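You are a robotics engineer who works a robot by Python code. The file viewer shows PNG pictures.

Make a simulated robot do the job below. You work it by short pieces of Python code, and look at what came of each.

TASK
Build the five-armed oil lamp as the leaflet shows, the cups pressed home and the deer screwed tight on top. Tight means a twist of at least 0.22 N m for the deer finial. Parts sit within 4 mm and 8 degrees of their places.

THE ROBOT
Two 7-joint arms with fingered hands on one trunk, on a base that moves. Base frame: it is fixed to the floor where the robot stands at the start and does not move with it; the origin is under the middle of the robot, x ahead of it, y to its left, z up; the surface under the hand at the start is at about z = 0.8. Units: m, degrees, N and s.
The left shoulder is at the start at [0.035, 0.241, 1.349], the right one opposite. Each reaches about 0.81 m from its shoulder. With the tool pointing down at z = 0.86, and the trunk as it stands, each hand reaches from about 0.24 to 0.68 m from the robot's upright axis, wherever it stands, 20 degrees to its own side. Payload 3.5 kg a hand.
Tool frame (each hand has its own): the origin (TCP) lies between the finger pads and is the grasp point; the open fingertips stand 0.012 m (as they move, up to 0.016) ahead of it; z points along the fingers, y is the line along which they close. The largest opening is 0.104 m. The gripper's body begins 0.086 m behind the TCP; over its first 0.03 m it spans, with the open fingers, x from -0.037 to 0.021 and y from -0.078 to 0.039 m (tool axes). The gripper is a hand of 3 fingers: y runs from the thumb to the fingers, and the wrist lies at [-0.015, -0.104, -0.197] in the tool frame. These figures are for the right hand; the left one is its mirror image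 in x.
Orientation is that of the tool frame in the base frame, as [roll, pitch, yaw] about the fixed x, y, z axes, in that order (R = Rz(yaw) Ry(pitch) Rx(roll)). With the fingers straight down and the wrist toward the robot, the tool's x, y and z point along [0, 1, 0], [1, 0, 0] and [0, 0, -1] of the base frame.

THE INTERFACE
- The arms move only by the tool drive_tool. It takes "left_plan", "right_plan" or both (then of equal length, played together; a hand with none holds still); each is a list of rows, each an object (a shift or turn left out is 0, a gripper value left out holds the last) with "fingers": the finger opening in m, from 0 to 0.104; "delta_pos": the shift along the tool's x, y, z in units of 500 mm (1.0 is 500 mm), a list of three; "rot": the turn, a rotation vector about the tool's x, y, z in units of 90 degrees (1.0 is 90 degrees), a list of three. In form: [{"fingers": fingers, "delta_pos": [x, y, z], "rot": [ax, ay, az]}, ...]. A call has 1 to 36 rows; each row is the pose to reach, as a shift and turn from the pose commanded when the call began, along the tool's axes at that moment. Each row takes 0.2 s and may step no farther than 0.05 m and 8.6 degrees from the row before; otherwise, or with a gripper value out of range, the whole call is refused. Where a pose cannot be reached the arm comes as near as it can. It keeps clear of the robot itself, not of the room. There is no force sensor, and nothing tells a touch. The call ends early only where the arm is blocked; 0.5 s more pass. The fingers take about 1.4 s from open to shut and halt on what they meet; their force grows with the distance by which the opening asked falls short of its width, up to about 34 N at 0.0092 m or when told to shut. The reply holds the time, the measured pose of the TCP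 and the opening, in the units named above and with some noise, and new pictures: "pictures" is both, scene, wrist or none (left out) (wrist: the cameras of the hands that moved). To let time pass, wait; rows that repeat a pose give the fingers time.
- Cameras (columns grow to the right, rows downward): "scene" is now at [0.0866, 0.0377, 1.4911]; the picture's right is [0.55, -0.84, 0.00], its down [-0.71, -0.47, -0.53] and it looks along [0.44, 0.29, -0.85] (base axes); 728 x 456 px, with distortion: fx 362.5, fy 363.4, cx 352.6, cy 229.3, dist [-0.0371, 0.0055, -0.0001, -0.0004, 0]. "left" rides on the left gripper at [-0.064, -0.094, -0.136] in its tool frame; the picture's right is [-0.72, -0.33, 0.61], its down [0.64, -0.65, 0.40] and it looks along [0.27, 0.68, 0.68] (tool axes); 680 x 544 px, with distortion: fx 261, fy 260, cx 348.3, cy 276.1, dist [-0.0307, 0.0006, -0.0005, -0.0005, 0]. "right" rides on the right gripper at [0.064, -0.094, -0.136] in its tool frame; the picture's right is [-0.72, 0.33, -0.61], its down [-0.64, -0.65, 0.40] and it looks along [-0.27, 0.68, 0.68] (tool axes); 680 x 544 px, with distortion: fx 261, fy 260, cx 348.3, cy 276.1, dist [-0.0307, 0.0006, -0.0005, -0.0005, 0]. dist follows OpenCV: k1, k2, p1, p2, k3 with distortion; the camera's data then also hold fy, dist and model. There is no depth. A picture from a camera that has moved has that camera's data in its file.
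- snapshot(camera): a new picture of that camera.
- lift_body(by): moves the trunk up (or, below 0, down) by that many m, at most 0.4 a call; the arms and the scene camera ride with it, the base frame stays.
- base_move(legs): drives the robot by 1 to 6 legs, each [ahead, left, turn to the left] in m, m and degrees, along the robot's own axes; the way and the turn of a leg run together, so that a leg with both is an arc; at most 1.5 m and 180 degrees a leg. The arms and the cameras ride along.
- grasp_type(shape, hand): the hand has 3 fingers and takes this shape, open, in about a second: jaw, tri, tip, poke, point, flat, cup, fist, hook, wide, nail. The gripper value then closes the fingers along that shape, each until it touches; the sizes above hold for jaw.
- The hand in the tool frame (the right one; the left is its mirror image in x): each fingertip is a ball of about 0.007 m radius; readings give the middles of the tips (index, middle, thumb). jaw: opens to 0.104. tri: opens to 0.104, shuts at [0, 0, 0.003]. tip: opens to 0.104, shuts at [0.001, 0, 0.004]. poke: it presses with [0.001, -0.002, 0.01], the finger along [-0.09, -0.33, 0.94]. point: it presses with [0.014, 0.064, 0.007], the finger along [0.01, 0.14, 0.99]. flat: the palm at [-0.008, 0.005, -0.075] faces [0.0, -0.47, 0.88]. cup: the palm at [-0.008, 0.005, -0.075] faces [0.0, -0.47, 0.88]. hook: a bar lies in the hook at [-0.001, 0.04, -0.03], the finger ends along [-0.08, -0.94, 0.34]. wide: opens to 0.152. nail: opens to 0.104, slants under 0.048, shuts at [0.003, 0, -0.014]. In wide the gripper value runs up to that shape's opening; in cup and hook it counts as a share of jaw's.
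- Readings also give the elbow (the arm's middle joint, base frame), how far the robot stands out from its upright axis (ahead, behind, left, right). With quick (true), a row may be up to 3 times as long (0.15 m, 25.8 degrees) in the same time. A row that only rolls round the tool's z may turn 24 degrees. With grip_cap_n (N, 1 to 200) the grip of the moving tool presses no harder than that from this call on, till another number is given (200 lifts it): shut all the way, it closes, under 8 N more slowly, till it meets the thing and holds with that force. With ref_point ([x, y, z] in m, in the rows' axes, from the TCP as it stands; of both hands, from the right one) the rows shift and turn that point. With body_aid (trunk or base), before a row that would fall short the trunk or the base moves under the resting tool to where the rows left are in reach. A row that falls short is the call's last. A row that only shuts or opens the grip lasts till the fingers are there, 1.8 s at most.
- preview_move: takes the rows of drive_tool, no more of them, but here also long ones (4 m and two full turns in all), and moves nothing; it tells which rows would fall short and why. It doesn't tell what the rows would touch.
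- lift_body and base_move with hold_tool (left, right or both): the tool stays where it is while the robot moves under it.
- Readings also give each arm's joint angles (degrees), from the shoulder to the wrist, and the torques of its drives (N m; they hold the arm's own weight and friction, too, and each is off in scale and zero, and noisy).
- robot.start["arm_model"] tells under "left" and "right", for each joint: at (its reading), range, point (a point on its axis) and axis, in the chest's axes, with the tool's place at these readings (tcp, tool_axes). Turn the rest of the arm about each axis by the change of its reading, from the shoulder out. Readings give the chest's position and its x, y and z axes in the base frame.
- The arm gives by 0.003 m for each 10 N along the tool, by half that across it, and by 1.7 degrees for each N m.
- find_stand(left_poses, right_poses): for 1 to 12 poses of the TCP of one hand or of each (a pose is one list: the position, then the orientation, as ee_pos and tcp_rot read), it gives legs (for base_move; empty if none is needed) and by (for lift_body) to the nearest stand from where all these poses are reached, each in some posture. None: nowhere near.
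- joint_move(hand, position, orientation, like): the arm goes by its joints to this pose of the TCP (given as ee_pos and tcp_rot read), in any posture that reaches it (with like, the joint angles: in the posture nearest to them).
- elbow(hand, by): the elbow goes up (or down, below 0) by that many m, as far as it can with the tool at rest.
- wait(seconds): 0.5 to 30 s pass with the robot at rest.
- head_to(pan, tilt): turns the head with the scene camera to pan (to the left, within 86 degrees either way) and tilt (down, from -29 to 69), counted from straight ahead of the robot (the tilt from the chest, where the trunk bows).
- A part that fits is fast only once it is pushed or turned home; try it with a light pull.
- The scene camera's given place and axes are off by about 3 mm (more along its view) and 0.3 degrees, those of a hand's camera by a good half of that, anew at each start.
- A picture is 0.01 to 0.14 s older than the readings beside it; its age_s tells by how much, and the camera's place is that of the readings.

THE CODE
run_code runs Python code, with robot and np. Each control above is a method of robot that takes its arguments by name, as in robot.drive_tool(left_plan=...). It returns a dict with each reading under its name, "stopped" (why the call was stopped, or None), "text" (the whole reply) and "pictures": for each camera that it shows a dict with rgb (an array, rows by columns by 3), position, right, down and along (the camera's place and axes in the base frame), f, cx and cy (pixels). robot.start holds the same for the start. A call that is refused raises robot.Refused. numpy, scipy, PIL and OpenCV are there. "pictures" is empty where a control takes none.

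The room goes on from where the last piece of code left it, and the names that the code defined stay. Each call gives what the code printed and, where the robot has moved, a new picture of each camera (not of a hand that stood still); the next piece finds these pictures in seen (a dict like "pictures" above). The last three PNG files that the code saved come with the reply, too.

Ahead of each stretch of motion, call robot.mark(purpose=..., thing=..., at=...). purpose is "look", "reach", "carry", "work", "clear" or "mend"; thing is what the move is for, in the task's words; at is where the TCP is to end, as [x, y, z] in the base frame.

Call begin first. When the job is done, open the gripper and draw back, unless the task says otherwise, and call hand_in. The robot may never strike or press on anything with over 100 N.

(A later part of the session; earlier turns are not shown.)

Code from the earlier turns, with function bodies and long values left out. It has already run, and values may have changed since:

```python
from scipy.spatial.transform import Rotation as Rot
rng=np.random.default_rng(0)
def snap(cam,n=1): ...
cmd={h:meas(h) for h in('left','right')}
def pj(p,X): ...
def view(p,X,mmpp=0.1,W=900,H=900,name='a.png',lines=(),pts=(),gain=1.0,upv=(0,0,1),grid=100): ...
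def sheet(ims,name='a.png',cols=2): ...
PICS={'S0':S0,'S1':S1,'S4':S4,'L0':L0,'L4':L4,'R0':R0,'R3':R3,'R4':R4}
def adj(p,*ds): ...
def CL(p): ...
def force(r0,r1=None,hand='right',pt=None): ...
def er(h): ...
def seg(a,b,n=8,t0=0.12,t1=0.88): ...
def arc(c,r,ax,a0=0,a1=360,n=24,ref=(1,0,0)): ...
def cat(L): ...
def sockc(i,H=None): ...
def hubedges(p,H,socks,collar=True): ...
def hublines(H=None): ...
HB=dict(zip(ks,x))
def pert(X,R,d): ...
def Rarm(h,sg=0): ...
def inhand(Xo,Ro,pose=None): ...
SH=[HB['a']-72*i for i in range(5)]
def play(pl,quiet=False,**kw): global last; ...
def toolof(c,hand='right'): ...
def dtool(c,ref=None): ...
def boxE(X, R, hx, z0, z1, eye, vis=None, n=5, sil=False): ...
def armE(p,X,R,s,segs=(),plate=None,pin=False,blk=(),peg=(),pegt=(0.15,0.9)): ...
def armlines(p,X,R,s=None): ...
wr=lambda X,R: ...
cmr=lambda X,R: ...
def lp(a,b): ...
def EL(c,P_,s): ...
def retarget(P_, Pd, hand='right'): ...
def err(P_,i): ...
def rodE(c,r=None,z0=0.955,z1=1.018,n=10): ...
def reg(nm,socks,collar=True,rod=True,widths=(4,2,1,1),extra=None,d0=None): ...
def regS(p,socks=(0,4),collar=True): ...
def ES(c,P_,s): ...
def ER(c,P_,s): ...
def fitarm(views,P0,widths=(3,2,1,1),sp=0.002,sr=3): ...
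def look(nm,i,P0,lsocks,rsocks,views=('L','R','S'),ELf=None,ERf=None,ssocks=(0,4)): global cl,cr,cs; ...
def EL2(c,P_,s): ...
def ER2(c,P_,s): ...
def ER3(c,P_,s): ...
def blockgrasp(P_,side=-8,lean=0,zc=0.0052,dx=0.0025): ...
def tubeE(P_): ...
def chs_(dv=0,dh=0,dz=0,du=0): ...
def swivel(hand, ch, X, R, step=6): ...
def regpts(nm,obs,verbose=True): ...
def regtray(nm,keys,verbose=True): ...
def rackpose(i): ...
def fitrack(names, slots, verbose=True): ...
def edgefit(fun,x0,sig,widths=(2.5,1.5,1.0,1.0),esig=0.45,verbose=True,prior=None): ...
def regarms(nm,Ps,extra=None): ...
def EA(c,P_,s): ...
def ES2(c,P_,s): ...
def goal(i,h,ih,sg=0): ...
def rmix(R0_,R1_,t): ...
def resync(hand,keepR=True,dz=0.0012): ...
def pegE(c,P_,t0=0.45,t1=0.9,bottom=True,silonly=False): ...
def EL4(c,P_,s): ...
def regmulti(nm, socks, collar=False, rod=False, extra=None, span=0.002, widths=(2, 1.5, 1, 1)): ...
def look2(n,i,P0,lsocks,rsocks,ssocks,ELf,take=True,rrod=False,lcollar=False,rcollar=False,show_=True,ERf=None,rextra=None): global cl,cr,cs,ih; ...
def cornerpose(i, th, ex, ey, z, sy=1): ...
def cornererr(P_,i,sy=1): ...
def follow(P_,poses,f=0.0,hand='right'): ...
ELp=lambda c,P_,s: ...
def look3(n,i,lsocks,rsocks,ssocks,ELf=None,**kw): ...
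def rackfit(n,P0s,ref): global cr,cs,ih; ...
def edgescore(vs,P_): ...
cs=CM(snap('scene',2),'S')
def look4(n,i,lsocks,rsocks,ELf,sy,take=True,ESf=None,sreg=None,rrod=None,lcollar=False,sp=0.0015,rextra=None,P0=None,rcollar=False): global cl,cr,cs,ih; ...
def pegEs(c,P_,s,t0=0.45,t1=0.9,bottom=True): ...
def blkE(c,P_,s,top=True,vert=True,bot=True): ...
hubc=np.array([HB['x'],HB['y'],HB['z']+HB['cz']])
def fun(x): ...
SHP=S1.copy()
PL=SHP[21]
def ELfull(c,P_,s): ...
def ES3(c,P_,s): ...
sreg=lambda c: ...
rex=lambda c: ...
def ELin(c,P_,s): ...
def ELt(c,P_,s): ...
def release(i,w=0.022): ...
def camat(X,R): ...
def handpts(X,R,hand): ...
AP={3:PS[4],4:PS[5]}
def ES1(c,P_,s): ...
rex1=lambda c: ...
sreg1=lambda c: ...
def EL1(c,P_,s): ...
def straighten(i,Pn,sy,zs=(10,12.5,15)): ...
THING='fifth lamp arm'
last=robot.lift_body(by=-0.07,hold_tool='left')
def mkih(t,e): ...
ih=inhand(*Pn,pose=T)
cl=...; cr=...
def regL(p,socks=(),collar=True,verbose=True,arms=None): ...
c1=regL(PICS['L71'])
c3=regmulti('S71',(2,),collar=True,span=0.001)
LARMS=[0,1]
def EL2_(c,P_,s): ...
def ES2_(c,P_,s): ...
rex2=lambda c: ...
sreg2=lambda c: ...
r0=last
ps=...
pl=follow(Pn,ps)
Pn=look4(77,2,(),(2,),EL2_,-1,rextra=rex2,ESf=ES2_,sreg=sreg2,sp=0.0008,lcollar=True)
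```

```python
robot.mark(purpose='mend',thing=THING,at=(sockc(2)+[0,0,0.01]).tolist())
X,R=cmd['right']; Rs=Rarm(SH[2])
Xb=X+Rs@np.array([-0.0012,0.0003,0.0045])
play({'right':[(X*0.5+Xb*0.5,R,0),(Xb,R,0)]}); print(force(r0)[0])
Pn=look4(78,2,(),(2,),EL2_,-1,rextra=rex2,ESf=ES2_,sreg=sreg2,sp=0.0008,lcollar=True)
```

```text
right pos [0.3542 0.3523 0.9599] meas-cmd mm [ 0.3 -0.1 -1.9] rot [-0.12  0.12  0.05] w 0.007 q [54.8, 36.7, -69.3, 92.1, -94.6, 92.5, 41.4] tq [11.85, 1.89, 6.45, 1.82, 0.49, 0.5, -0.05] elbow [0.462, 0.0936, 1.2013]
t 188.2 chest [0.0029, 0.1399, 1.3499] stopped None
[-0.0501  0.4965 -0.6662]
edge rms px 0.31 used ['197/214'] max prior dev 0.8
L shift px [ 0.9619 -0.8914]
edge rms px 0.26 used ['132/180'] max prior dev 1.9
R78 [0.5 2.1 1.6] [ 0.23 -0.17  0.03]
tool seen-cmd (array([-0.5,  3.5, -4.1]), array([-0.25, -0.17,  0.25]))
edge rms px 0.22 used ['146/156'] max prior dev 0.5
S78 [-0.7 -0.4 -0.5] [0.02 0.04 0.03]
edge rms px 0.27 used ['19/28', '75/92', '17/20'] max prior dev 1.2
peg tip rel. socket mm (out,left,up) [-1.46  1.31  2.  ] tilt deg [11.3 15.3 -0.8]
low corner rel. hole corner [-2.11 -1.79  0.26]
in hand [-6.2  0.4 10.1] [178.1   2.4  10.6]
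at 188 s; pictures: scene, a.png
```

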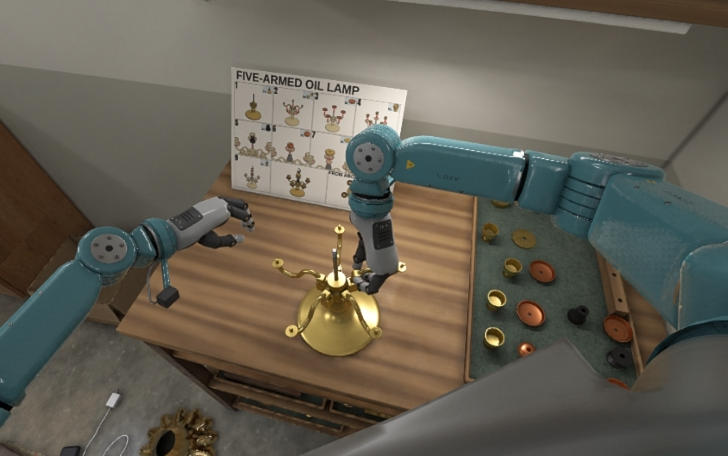

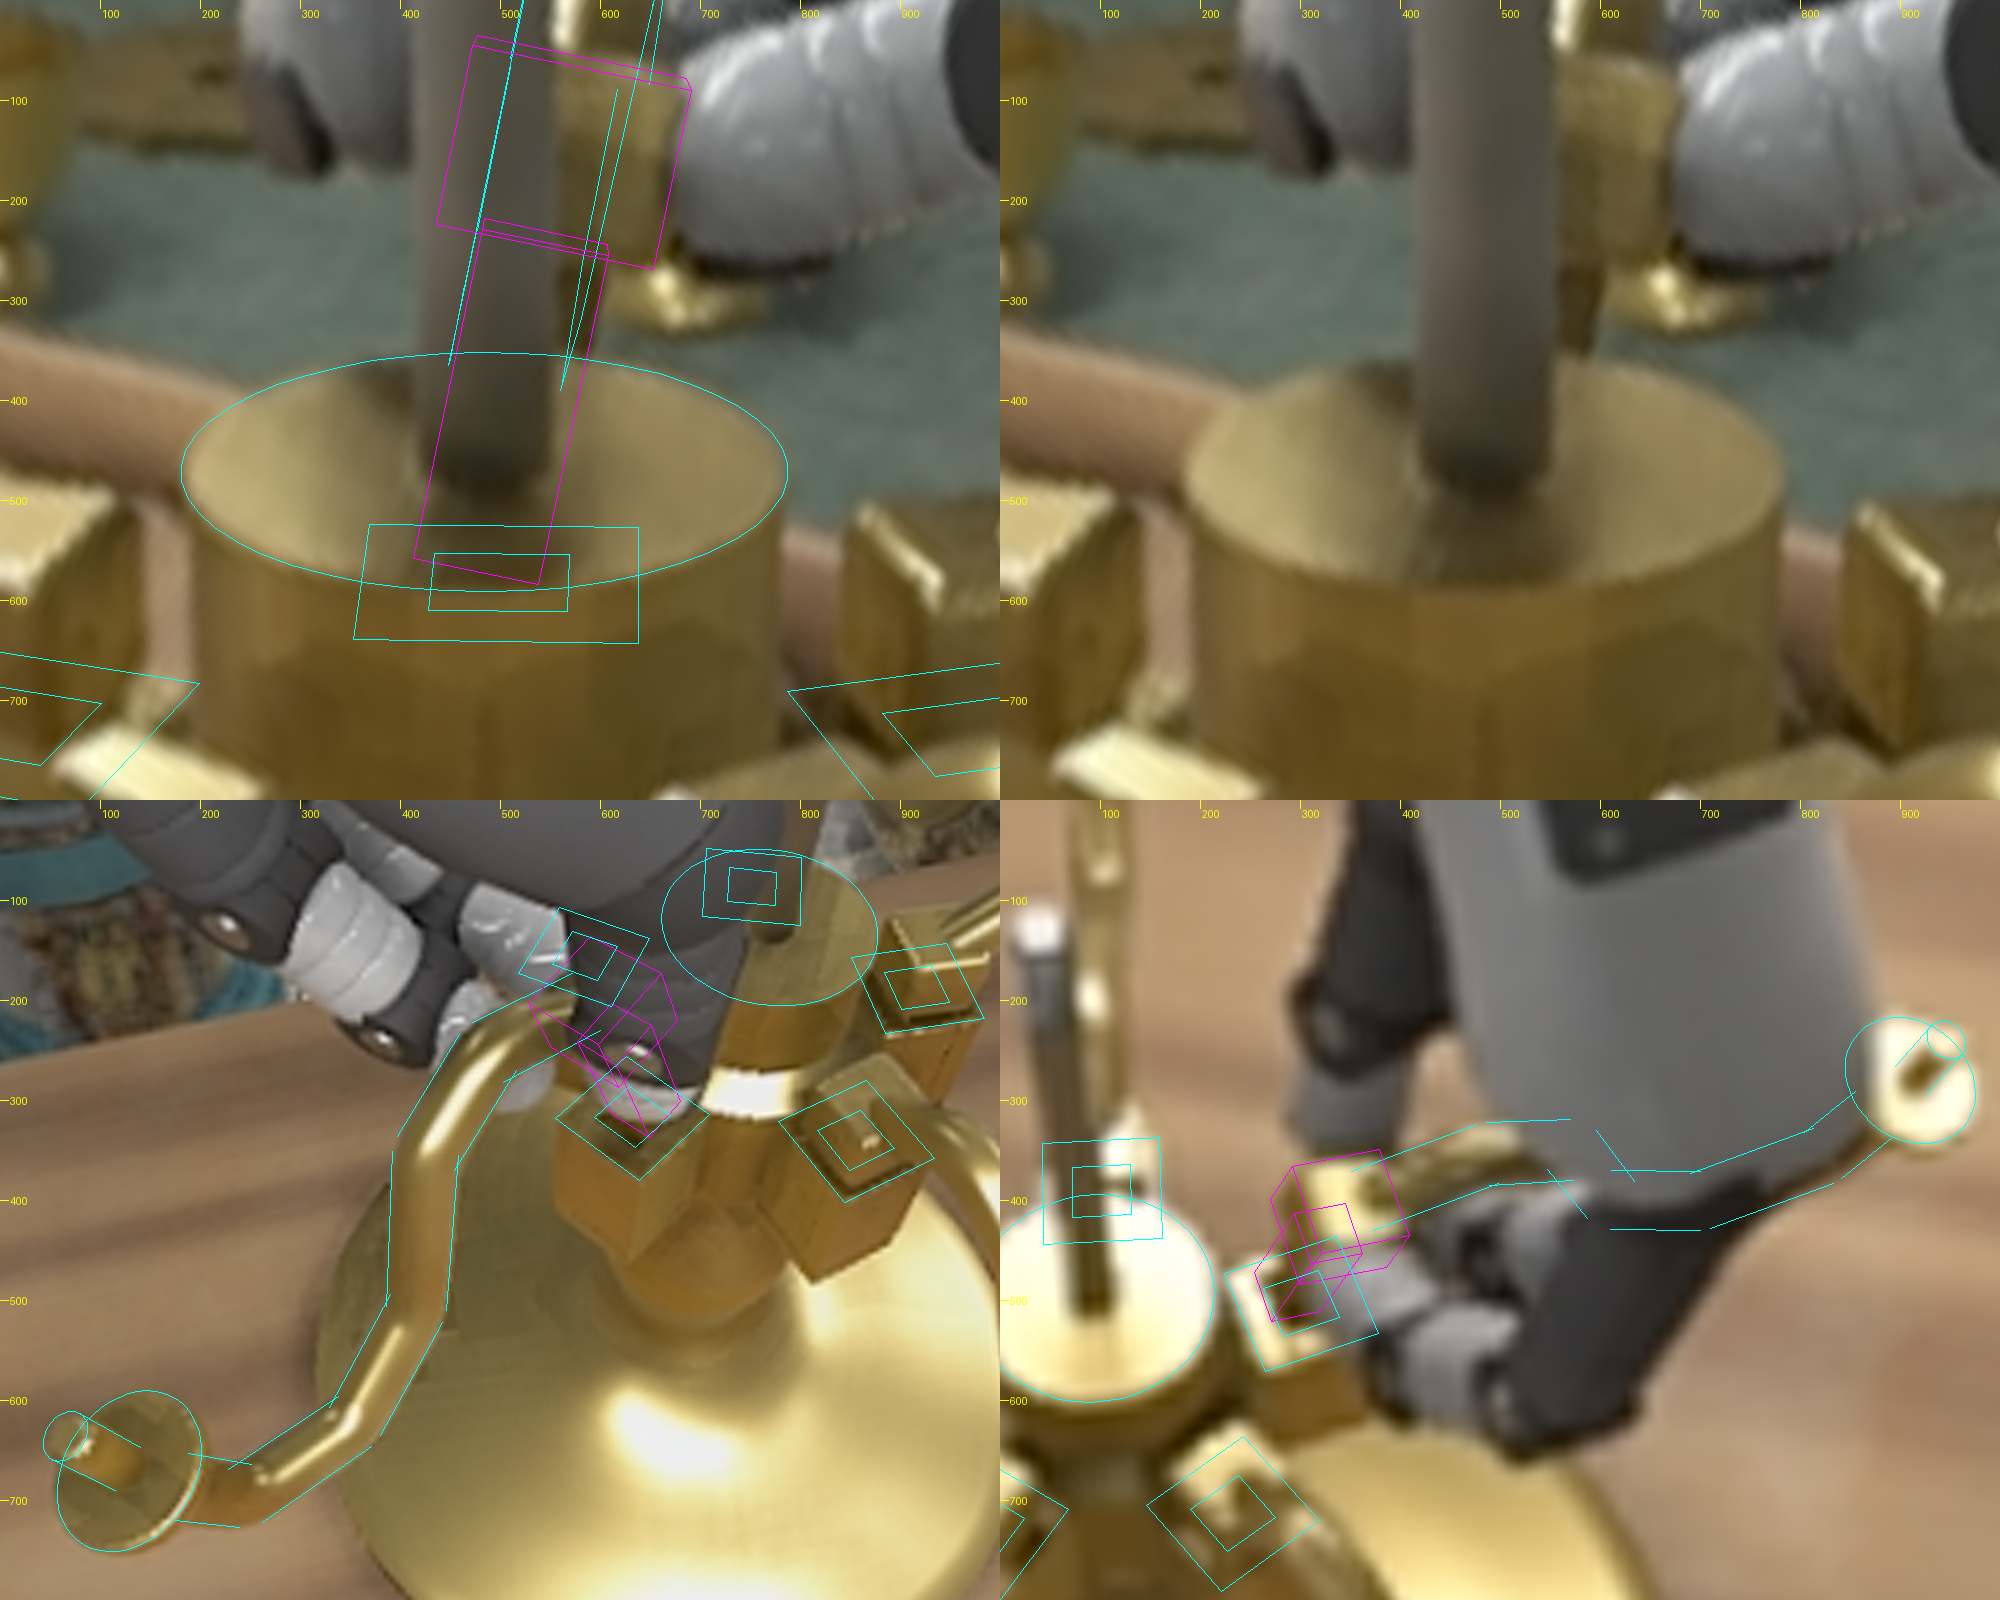

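```python
robot.mark(purpose='carry',thing=THING,at=(sockc(2)+[0,0,0.01]).tolist())
ihfree=ih; X,R=cmd['right']
Xb=X+Rs@np.array([0.0,0.0,-0.0031])+Rs@np.array([0,-0.0005,0])
play({'right':[(X*0.5+Xb*0.5,R,0),(Xb,R,0)]}); print(force(r0)[0])
Pn=look4(79,2,(),(2,),EL2_,-1,rextra=rex2,ESf=ES2_,sreg=sreg2,sp=0.0008,lcollar=True)
```

```text
right pos [0.3532 0.3523 0.9571] meas-cmd mm [-0.4  0.3 -1.6] rot [-0.08 -0.01  0.02] w 0.007 q [54.6, 36.6, -69.4, 92.0, -94.8, 92.2, 41.3] tq [10.84, 2.5, 6.14, 2.22, 0.41, 0.26, -0.05] elbow [0.4605, 0.0959, 1.2013]
t 188.8 chest [0.0029, 0.1397, 1.3499] stopped None
[ 0.4025 -0.3514  1.3504]
edge rms px 0.31 used ['195/214'] max prior dev 0.7
L shift px [ 1.0222 -0.7928]
edge rms px 0.30 used ['137/180'] max prior dev 2.4
R79 [-0.3  2.6  1.4] [ 0.29 -0.28  0.04]
tool seen-cmd (array([-0.8,  3.3, -2.7]), array([-0.25, -0.19,  0.27]))
edge rms px 0.22 used ['145/156'] max prior dev 0.5
S79 [-0.7 -0.4 -0.4] [0.02 0.04 0.02]
edge rms px 0.27 used ['18/28', '75/92', '19/20'] max prior dev 0.1
peg tip rel. socket mm (out,left,up) [-1.21  0.51  0.33] tilt deg [11.2 14.8 -1.1]
low corner rel. hole corner [-1.87 -0.96 -1.37]
in hand [-6.   0.4 10. ] [178.    3.   10.9]
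at 189 s; pictures: scene, a.png
```

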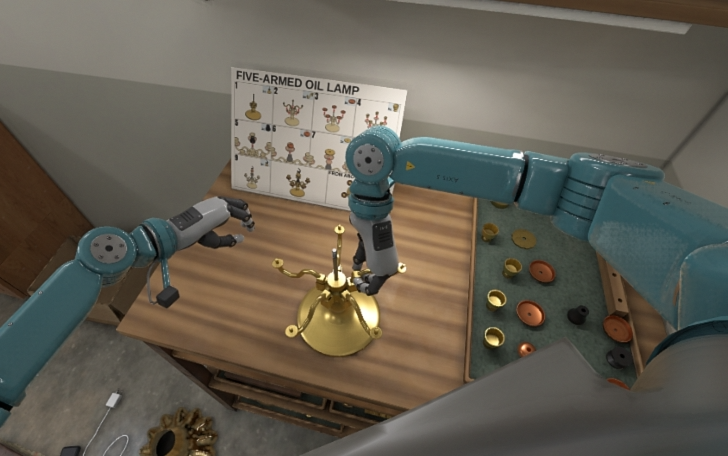

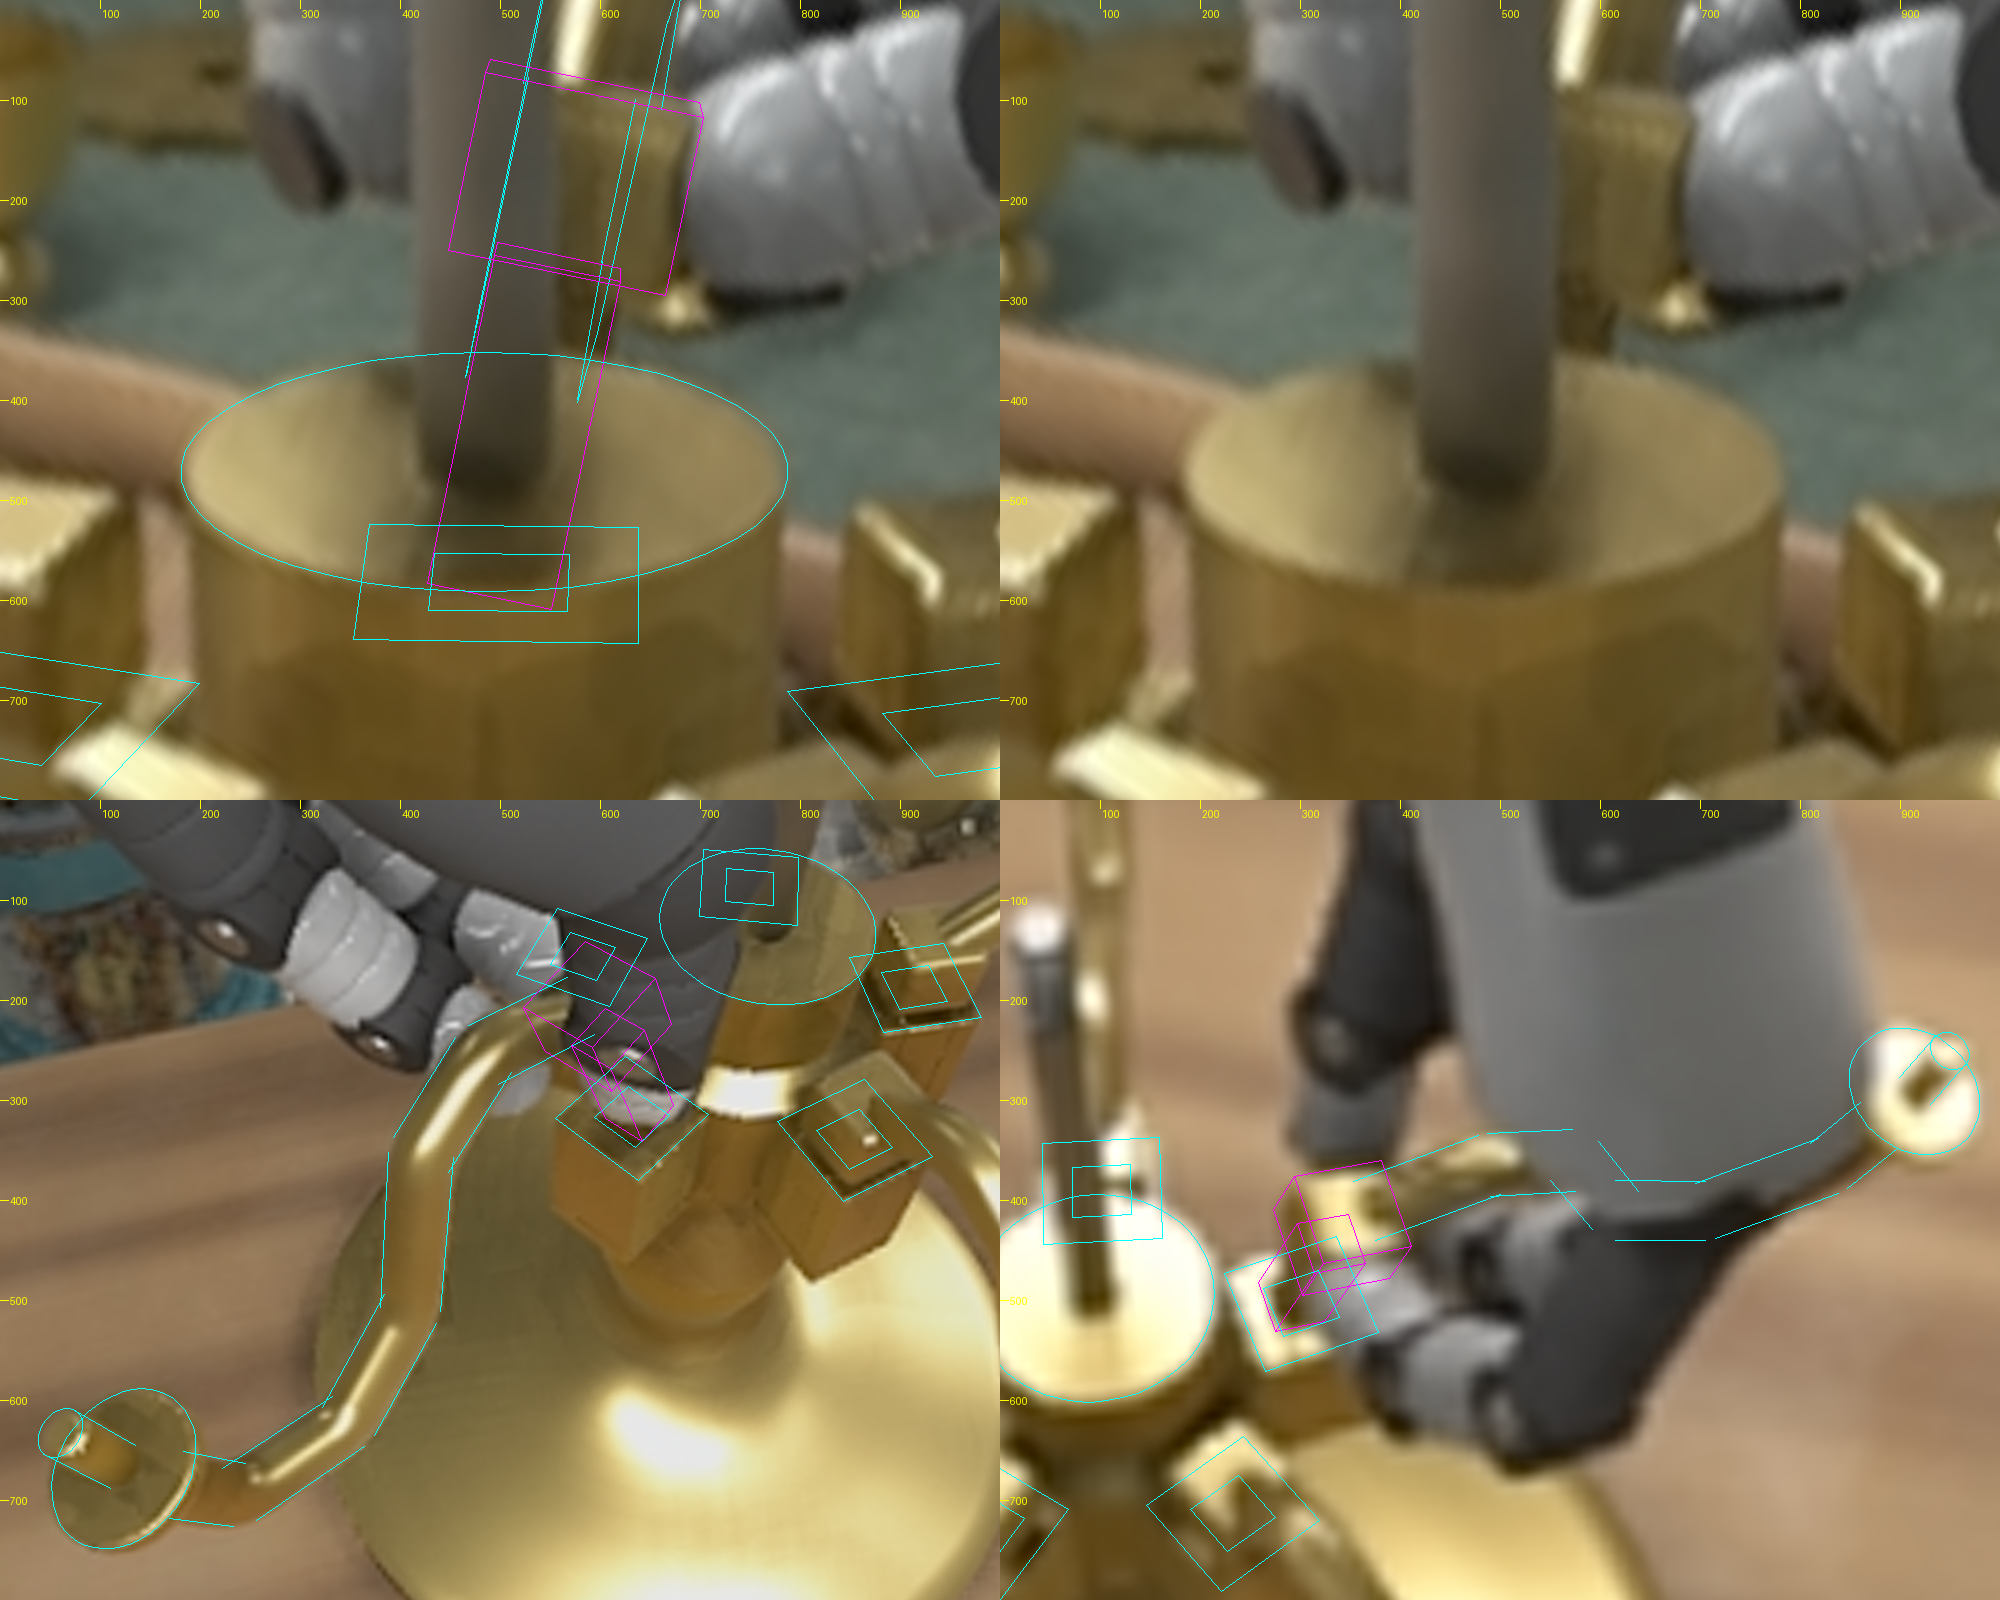

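```python
X,R=cmd['right']
play({'right':[(X+Rs@np.array(d)/1000,R,0) for d in([1.0,-0.5,0],[2.1,-1.1,-0.3],[2.3,-1.3,-1.4],[2.3,-1.3,-2.6])]}); print(force(r0)[0])
Pn=look4(80,2,(),(2,),EL2_,-1,rextra=rex2,ESf=ES2_,sreg=sreg2,sp=0.0008,lcollar=True)
```

```text
right pos [0.3541 0.3505 0.9558] meas-cmd mm [-0.3  1.  -0.3] rot [ 0.13 -0.02 -0.03] w 0.007 q [54.2, 37.0, -69.5, 92.3, -95.0, 91.8, 41.1] tq [9.07, 2.83, 5.02, 1.96, 0.58, 0.66, -0.09] elbow [0.4616, 0.0936, 1.199]
t 190.0 chest [0.0029, 0.1398, 1.3499] stopped None
[1.3686 1.6503 3.5454]
edge rms px 0.31 used ['192/214'] max prior dev 0.6
L shift px [ 1.0222 -0.7834]
edge rms px 0.29 used ['137/180'] max prior dev 1.8
R80 [-0.2  2.8  1.5] [ 0.18 -0.19  0.11]
tool seen-cmd (array([-1.2,  3.5, -2.5]), array([-0.14, -0.34,  0.2 ]))
edge rms px 0.22 used ['145/156'] max prior dev 0.5
S80 [-0.8 -0.4 -0.5] [0.02 0.04 0.03]
edge rms px 0.26 used ['15/28', '55/92', '11/20'] max prior dev 3.9
peg tip rel. socket mm (out,left,up) [-0.81 -2.39  1.22] tilt deg [ 6.3 19.2 -1.8]
low corner rel. hole corner [-1.57  2.06 -0.43]
in hand [-6.8 -0.6  7.2] [173.1  -1.2  12.9]
at 190 s; pictures: scene, a.png
```

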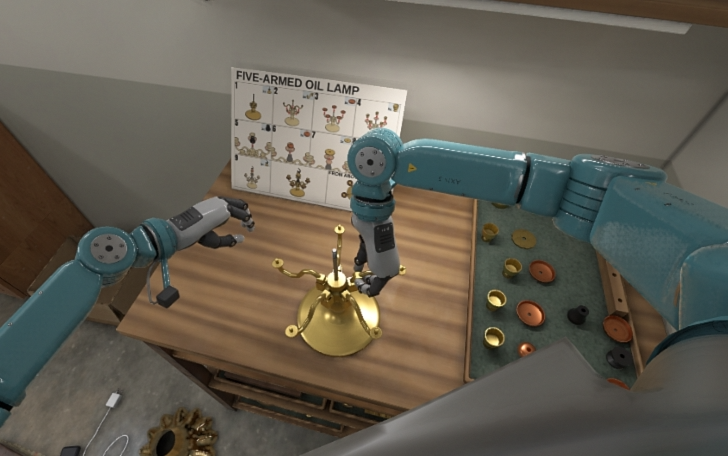

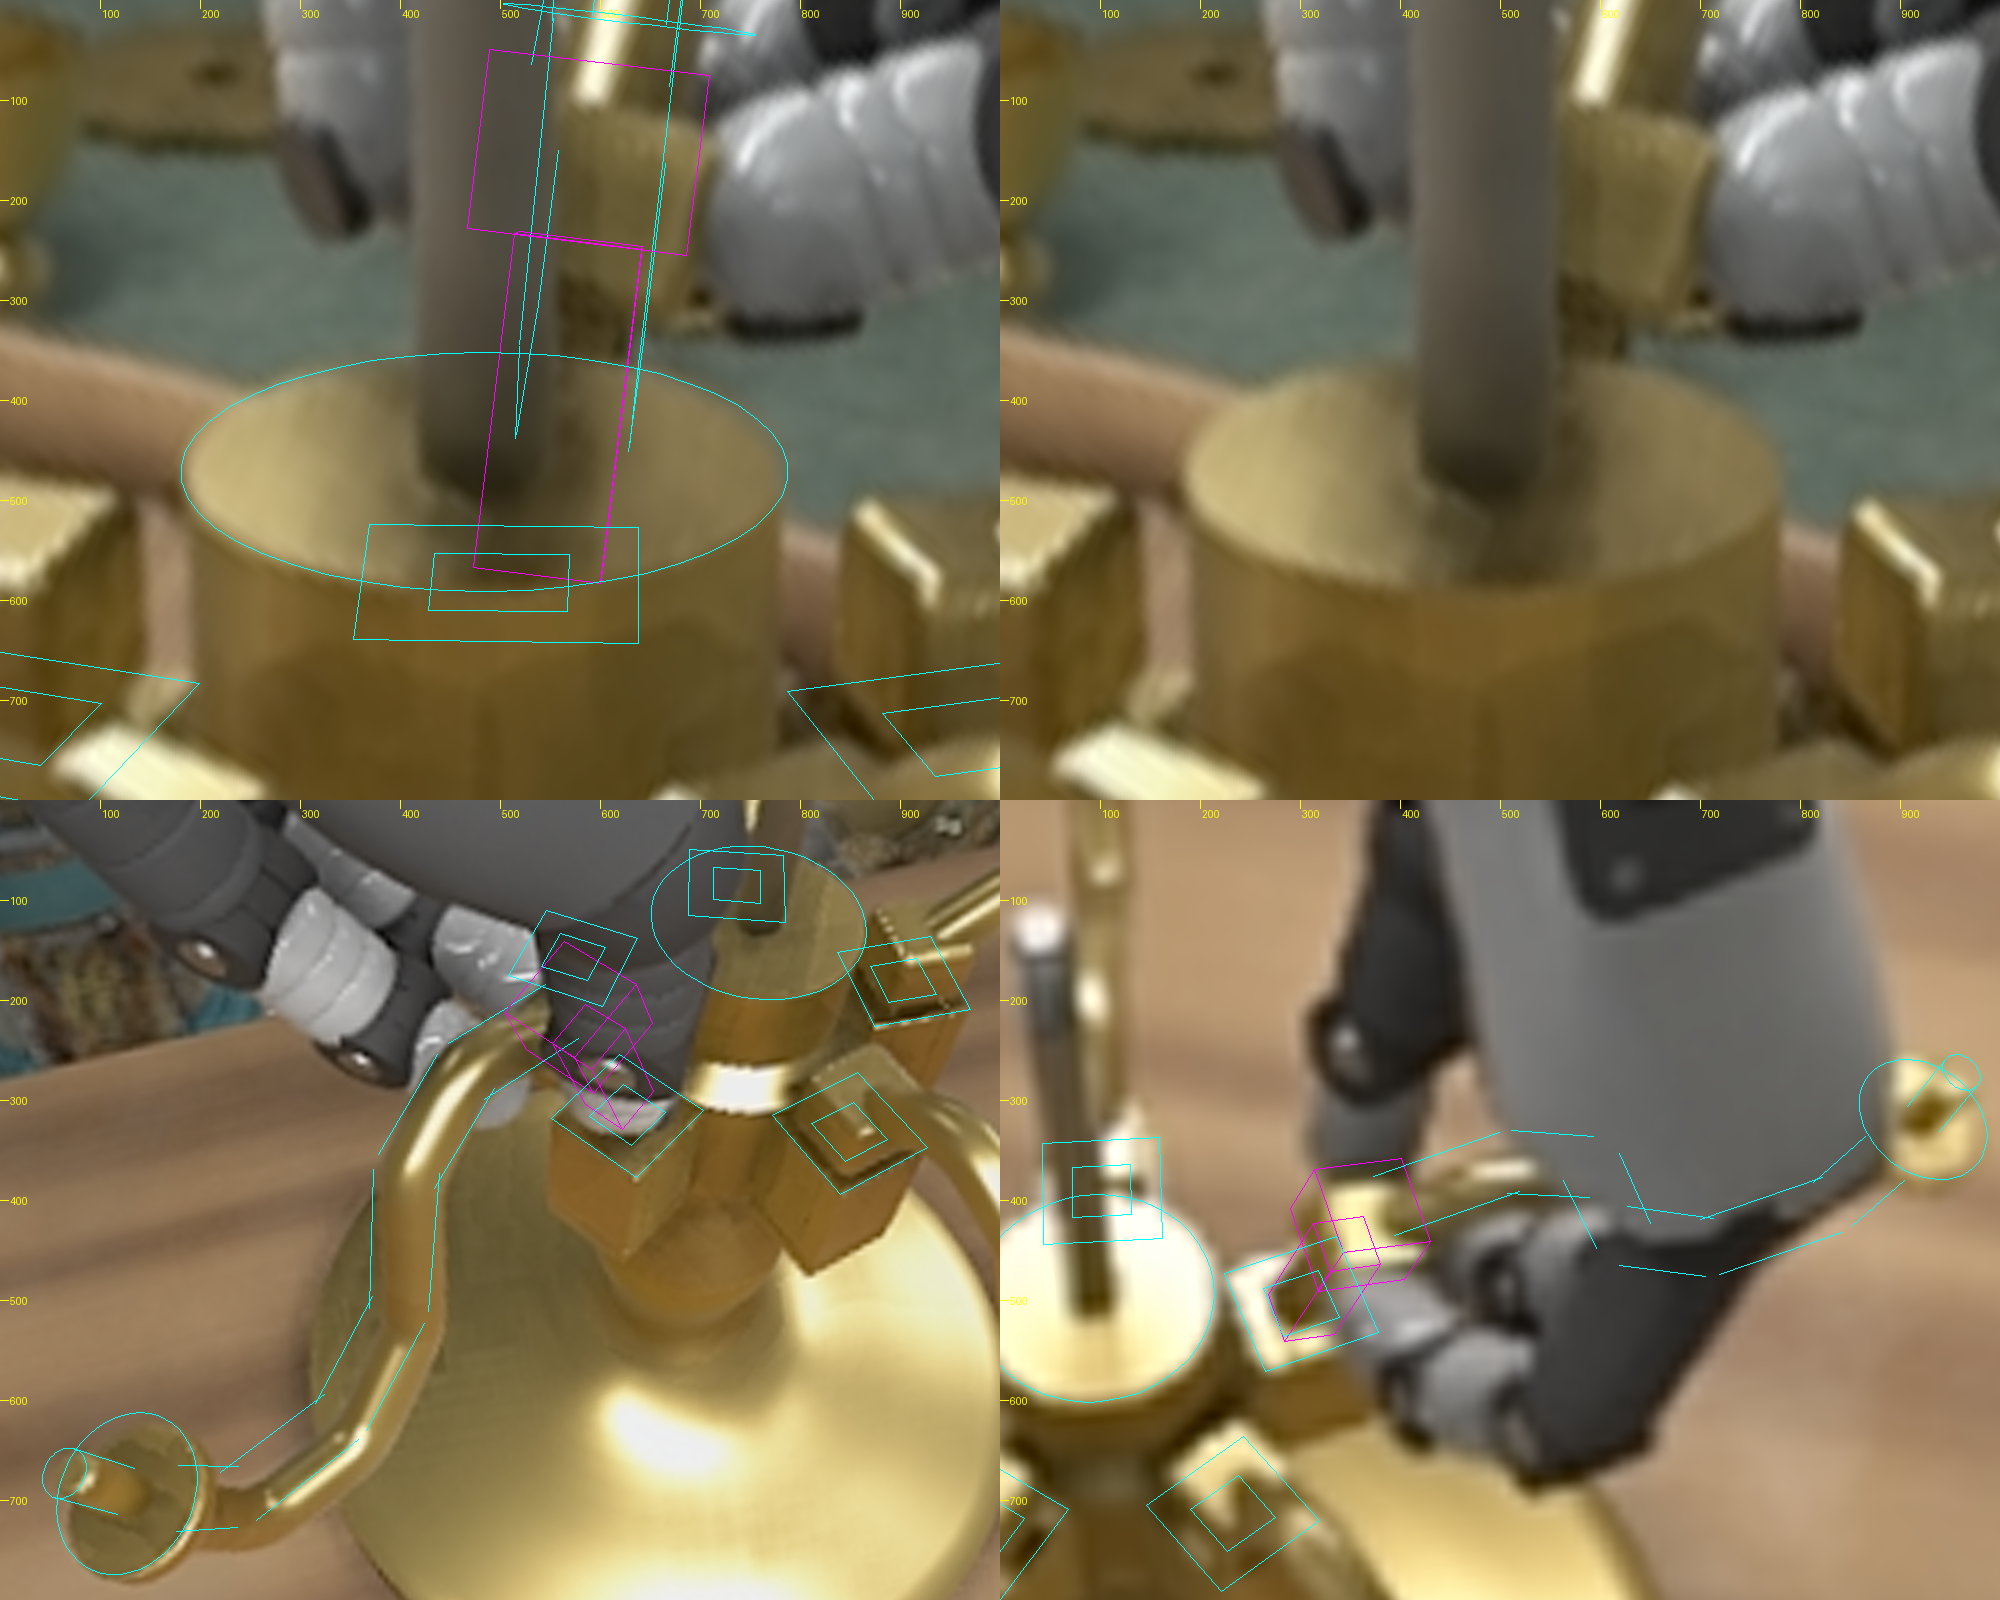

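```python
def EL2_(c,P_,s):
    L=[armE(c,*P_,s,pin=True)]
    for key,vb,vc,a,b in boxE(*P_,s[22],0,s[23],c['position']):
        if key==(2,0,0): L.append(seg(a,b,6,0.1,0.8))
        if key==(1,0,0): L.append(seg(a,b,6,0.08,0.45))
    for key,vb,vc,a,b in boxE(*P_,s[20],-s[21],0,c['position']):
        if key==(2,0,0): L.append(seg(b,a,6,0.04,0.25))
    return (c,*cat(L))
def multifit(vs,P0,n=10,sp=0.0008,dr=2.5,dp=0.0005):
    res=[]
    for k in range(n):
        Pk=P0 if k==0 else pert(*P0,np.r_[rng.normal(0,dp,3),np.radians(rng.normal(0,dr,3))])
        def fun(x):
            A=pert(*P0,x); return [f(c,A,SHP) for c,f in vs]
        x0=np.r_[Pk[0]-P0[0],Rot.from_matrix(Pk[1]@P0[1].T).as_rotvec()]
        x,sd=edgefit(fun,x0,[sp]*3+[np.radians(3)]*3,widths=(3,2,1,1),prior=np.zeros(6),verbose=False); P_=pert(*P0,x); res.append((edgescore(vs,P_),P_))
    res.sort(key=lambda t:-t[0]); print('scores',[round(r[0],1) for r in res]); return res[0][1]
T=toolof(cr); P0=(T[0]+T[1]@ihfree[0],T[1]@ihfree[1]); P0=(P0[0],Rs@Rot.from_rotvec(np.radians([1.5,2,0])).as_matrix()@Rs.T@P0[1])
vs=[(cl,EL2_),(cr,EA),(cs,ES2_)]; Pn=multifit(vs,P0); err(Pn,2); cornererr(Pn,2,-1); ih=inhand(*Pn,pose=T); print('in hand',(ih[0]*1000).round(1),Rot.from_matrix(ih[1]).as_euler('xyz',degrees=True).round(1))
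sheet([view(cl,sockc(2)+[0,0,0.012],0.06,1000,800,None,gain=1.2,lines=armlines(cl,*Pn)+hublines())['im']]+[view(k,sockc(2)+[0,0,0.01]+0.03*er(SH[2]),0.14,1000,800,None,gain=1.2,lines=armlines(k,*Pn)+hublines())['im'] for k in (cr,cs)],'a.png',2)
```

```text
scores [np.float32(22.5), np.float32(22.4), np.float32(22.4), np.float32(22.4), np.float32(20.5), np.float32(20.5), np.float32(18.2), np.float32(17.0), np.float32(15.2), np.float32(14.6)]
peg tip rel. socket mm (out,left,up) [-1.    0.58 -0.5 ] tilt deg [14.3 18.3 -0.8]
low corner rel. hole corner [-1.75 -1.15 -2.6 ]
in hand [-6.7 -0.3  9.4] [-179.1   -0.6   10.5]
at 190 s; pictures: a.png
```

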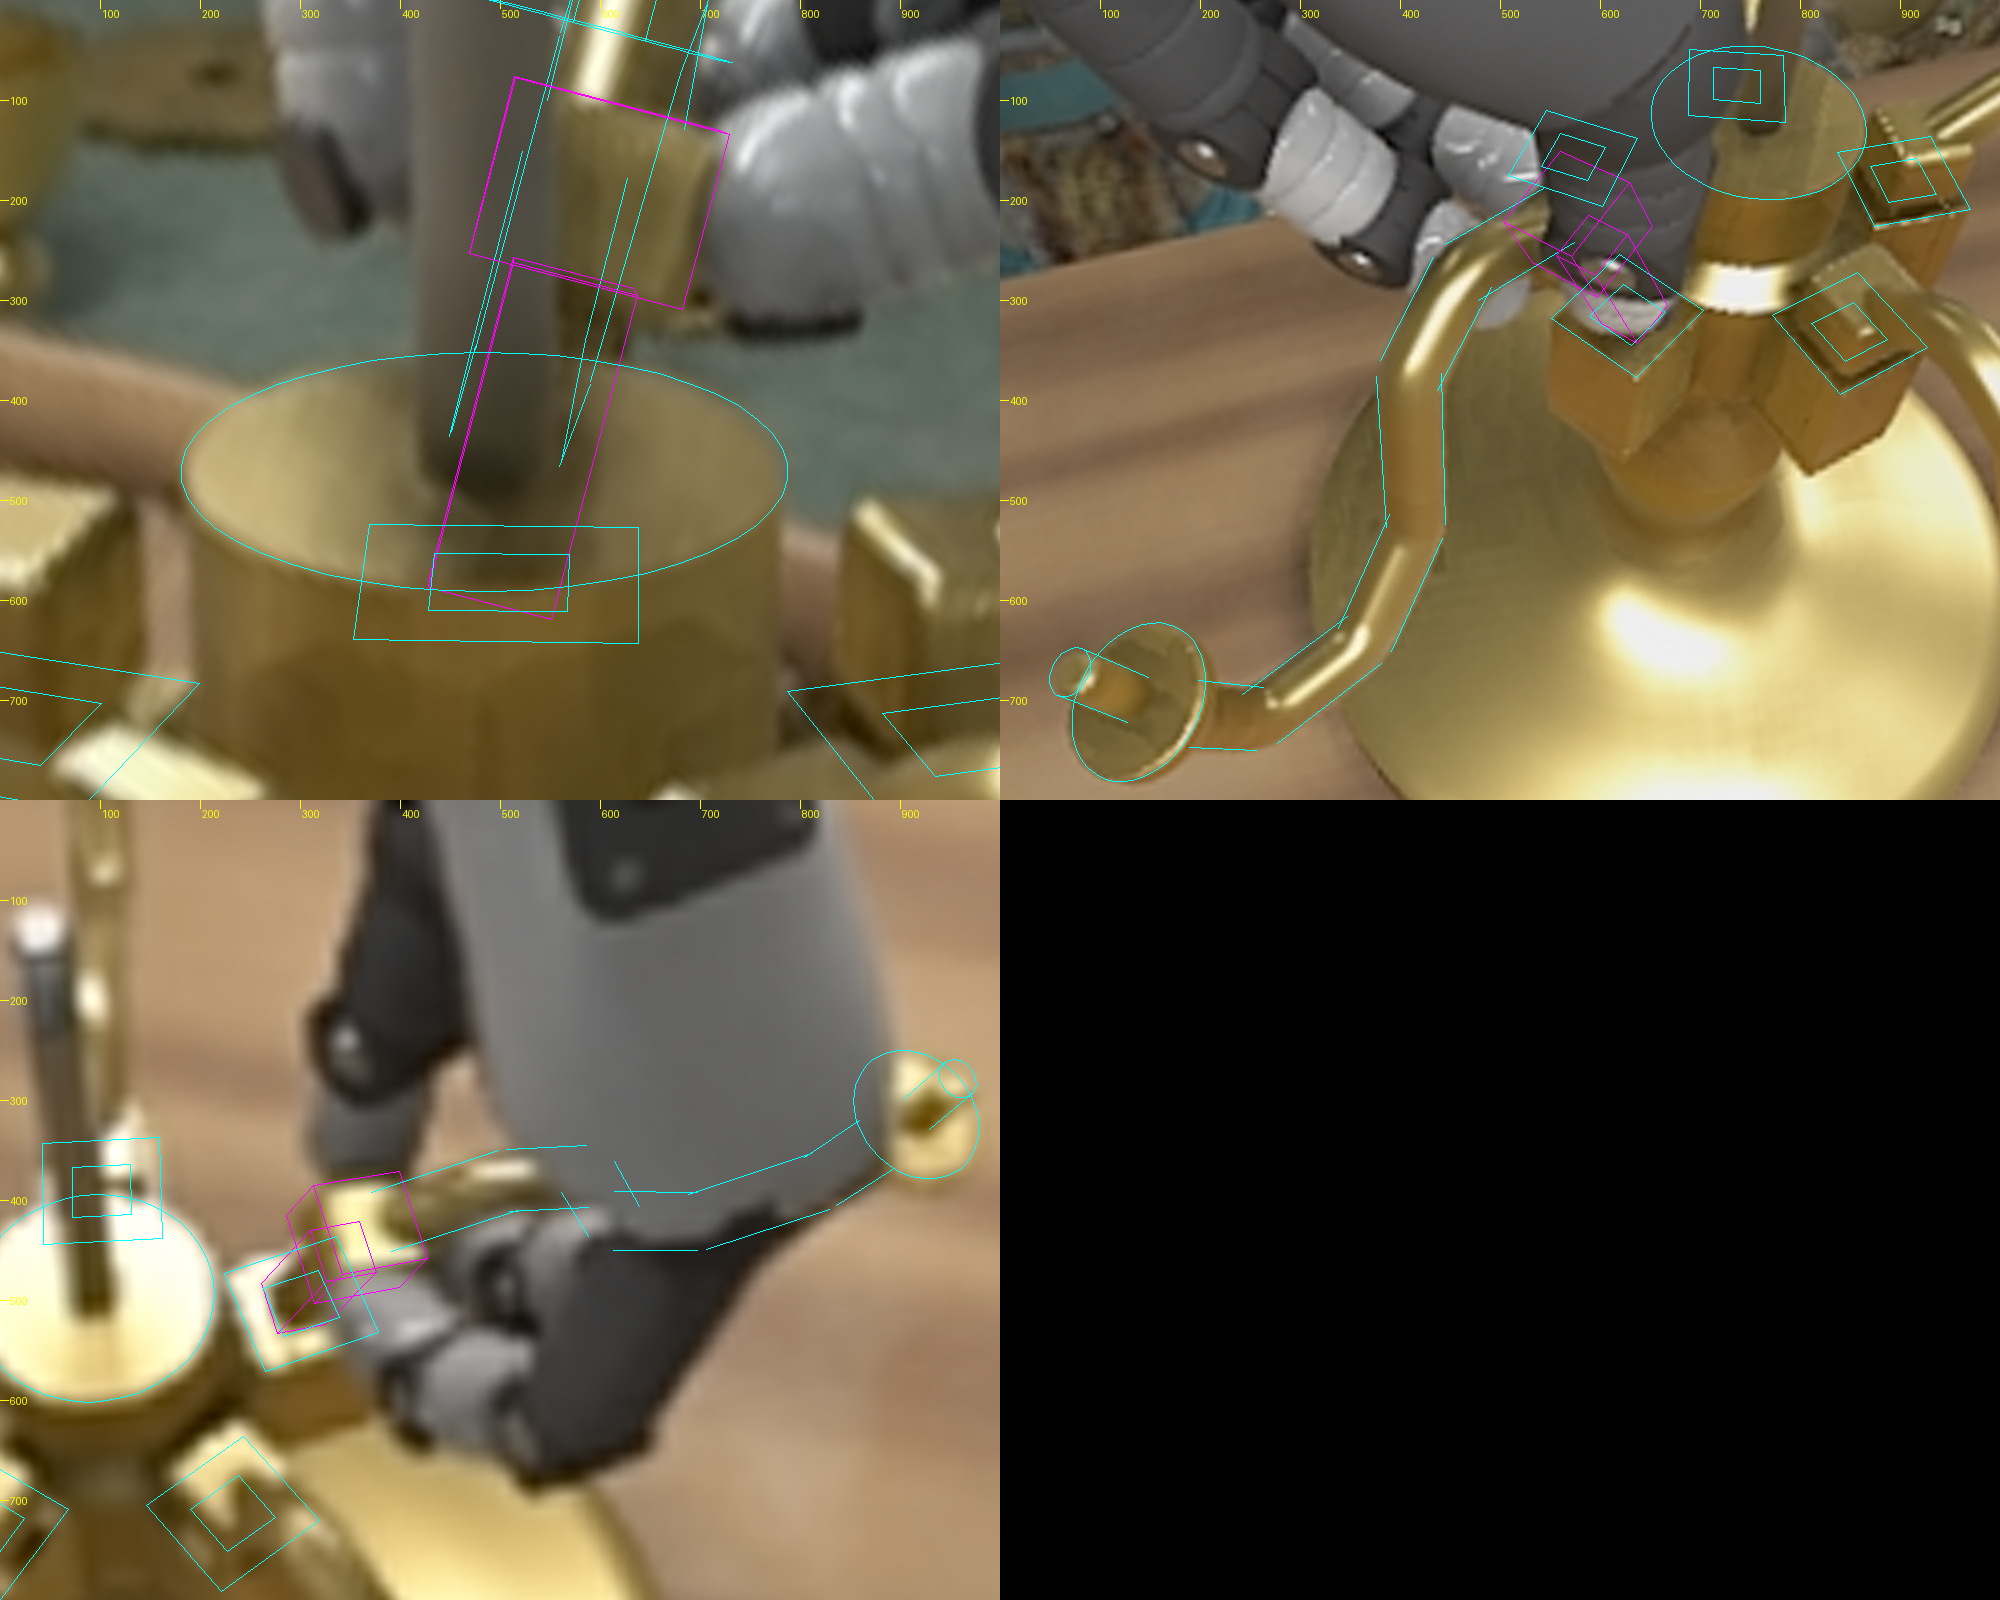

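```python
P0=(T[0]+T[1]@ihfree[0],T[1]@ihfree[1]); cornererr(P0,2,-1); Pm=(Pn[0]*0.5+P0[0]*0.5,rmix(Pn[1],P0[1],0.5)); cornererr(Pm,2,-1); err(Pm,2)
def cp2(i,tx,ty,ex,ey,z,sy):
    Rs=Rarm(SH[i]); R=Rs@Rot.from_rotvec(np.radians([-ty*sy,tx,0])).as_matrix(); hi=HB['hi']*1000; d=max(0,-z)
    C0=sockc(i)+Rs@np.array([hi+ex-d*np.tan(np.radians(tx)),sy*(hi+ey-d*np.tan(np.radians(ty))),z])/1000
    return C0-R@np.array([SHP[20],sy*SHP[20],-PL]),R
ps=[cp2(2,*a,-1) for a in((15,12,0.3,0.2,-2.0),(12,10,0.5,0.3,-2.3),(9,7.5,0.3,0.1,-3.6),(6,5,0.0,-0.1,-5.2),(4,3,-0.3,-0.3,-6.8))]
pl=follow(Pm,ps); play(pl); print(force(r0)[0])
def look5(n,i,rsocks,ELf,ESf,rextra,sreg,sy=-1,nfit=6):
    global cl,cr,cs,ih
    PICS['R%d'%n]=snap('right',5); PICS['L%d'%n]=snap('left',6); PICS['S%d'%n]=snap('scene',6)
    cl=regL(PICS['L%d'%n],verbose=False); cr=regmulti('R%d'%n,rsocks,extra=rextra); print('tool seen-cmd',dtool(cr)); cs=regmulti('S%d'%n,(),extra=sreg,span=0.001)
    T=toolof(cr); P0=(T[0]+T[1]@ih[0],T[1]@ih[1]); vs=[(c,f) for c,f in((cl,ELf),(cr,EA),(cs,ESf)) if f]
    P_=multifit(vs,P0,nfit,dr=1.5); err(P_,i); cornererr(P_,i,sy); ih=inhand(*P_,pose=T); print('in hand',(ih[0]*1000).round(1),Rot.from_matrix(ih[1]).as_euler('xyz',degrees=True).round(1))
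    sheet([view(cl,sockc(i)+[0,0,0.012],0.09,1000,800,None,gain=1.2,lines=armlines(cl,*P_)+hublines())['im'],view(cl,sockc(i)+[0,0,0.012],0.09,1000,800,None,gain=1.2)['im']]+[view(k,sockc(i)+[0,0,0.01]+0.03*er(SH[i]),0.14,1000,800,None,gain=1.2,lines=armlines(k,*P_)+hublines())['im'] for k in (cr,cs)],'a.png',2)
    return P_
ih=mkih([-6.2,0,9.7],[179.5,1.5,10.5])
Pn=look5(81,2,(),EL2_,ES2_,rex2,sreg2)
```

```text
low corner rel. hole corner [-0.26  0.33 -3.78]
low corner rel. hole corner [-1.   -0.41 -3.2 ]
peg tip rel. socket mm (out,left,up) [-0.31 -0.11 -1.28] tilt deg [12.9 16.8 -0.8]
right pos [0.3522 0.3594 0.9536] meas-cmd mm [-0.9  0.9 -1.5] rot [ 0.06  0.02 -0.11] w 0.0071 q [61.3, 24.2, -76.2, 74.1, -91.7, 103.7, 43.3] tq [12.34, 1.63, 5.87, 1.65, 0.38, 0.68, -0.01] elbow [0.4343, 0.1592, 1.2055]
t 191.4 chest [0.0029, 0.1397, 1.3495] stopped None
[-0.5696  1.0841 -0.5148]
L shift px [ 0.827  -0.4808]
edge rms px 0.26 used ['106/146'] max prior dev 1.7
R81 [-0.9  2.6  0.7] [ 0.11 -0.09  0.09]
tool seen-cmd (array([-1.2,  3.4, -4.1]), array([-0.07, -0.13, -0.04]))
edge rms px 0.23 used ['147/156'] max prior dev 0.5
S81 [-0.7 -0.4 -0.7] [0.03 0.04 0.03]
scores [np.float32(21.7), np.float32(21.7), np.float32(21.7), np.float32(21.7), np.float32(21.7), np.float32(20.3)]
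peg tip rel. socket mm (out,left,up) [-1.1   1.05 -6.57] tilt deg [ 2.6  4.3 -1.2]
low corner rel. hole corner [-1.55 -1.33 -7.02]
in hand [-6.4 -0.5  9.3] [179.1   0.8  11.5]
at 191 s; pictures: scene, right, a.png
```

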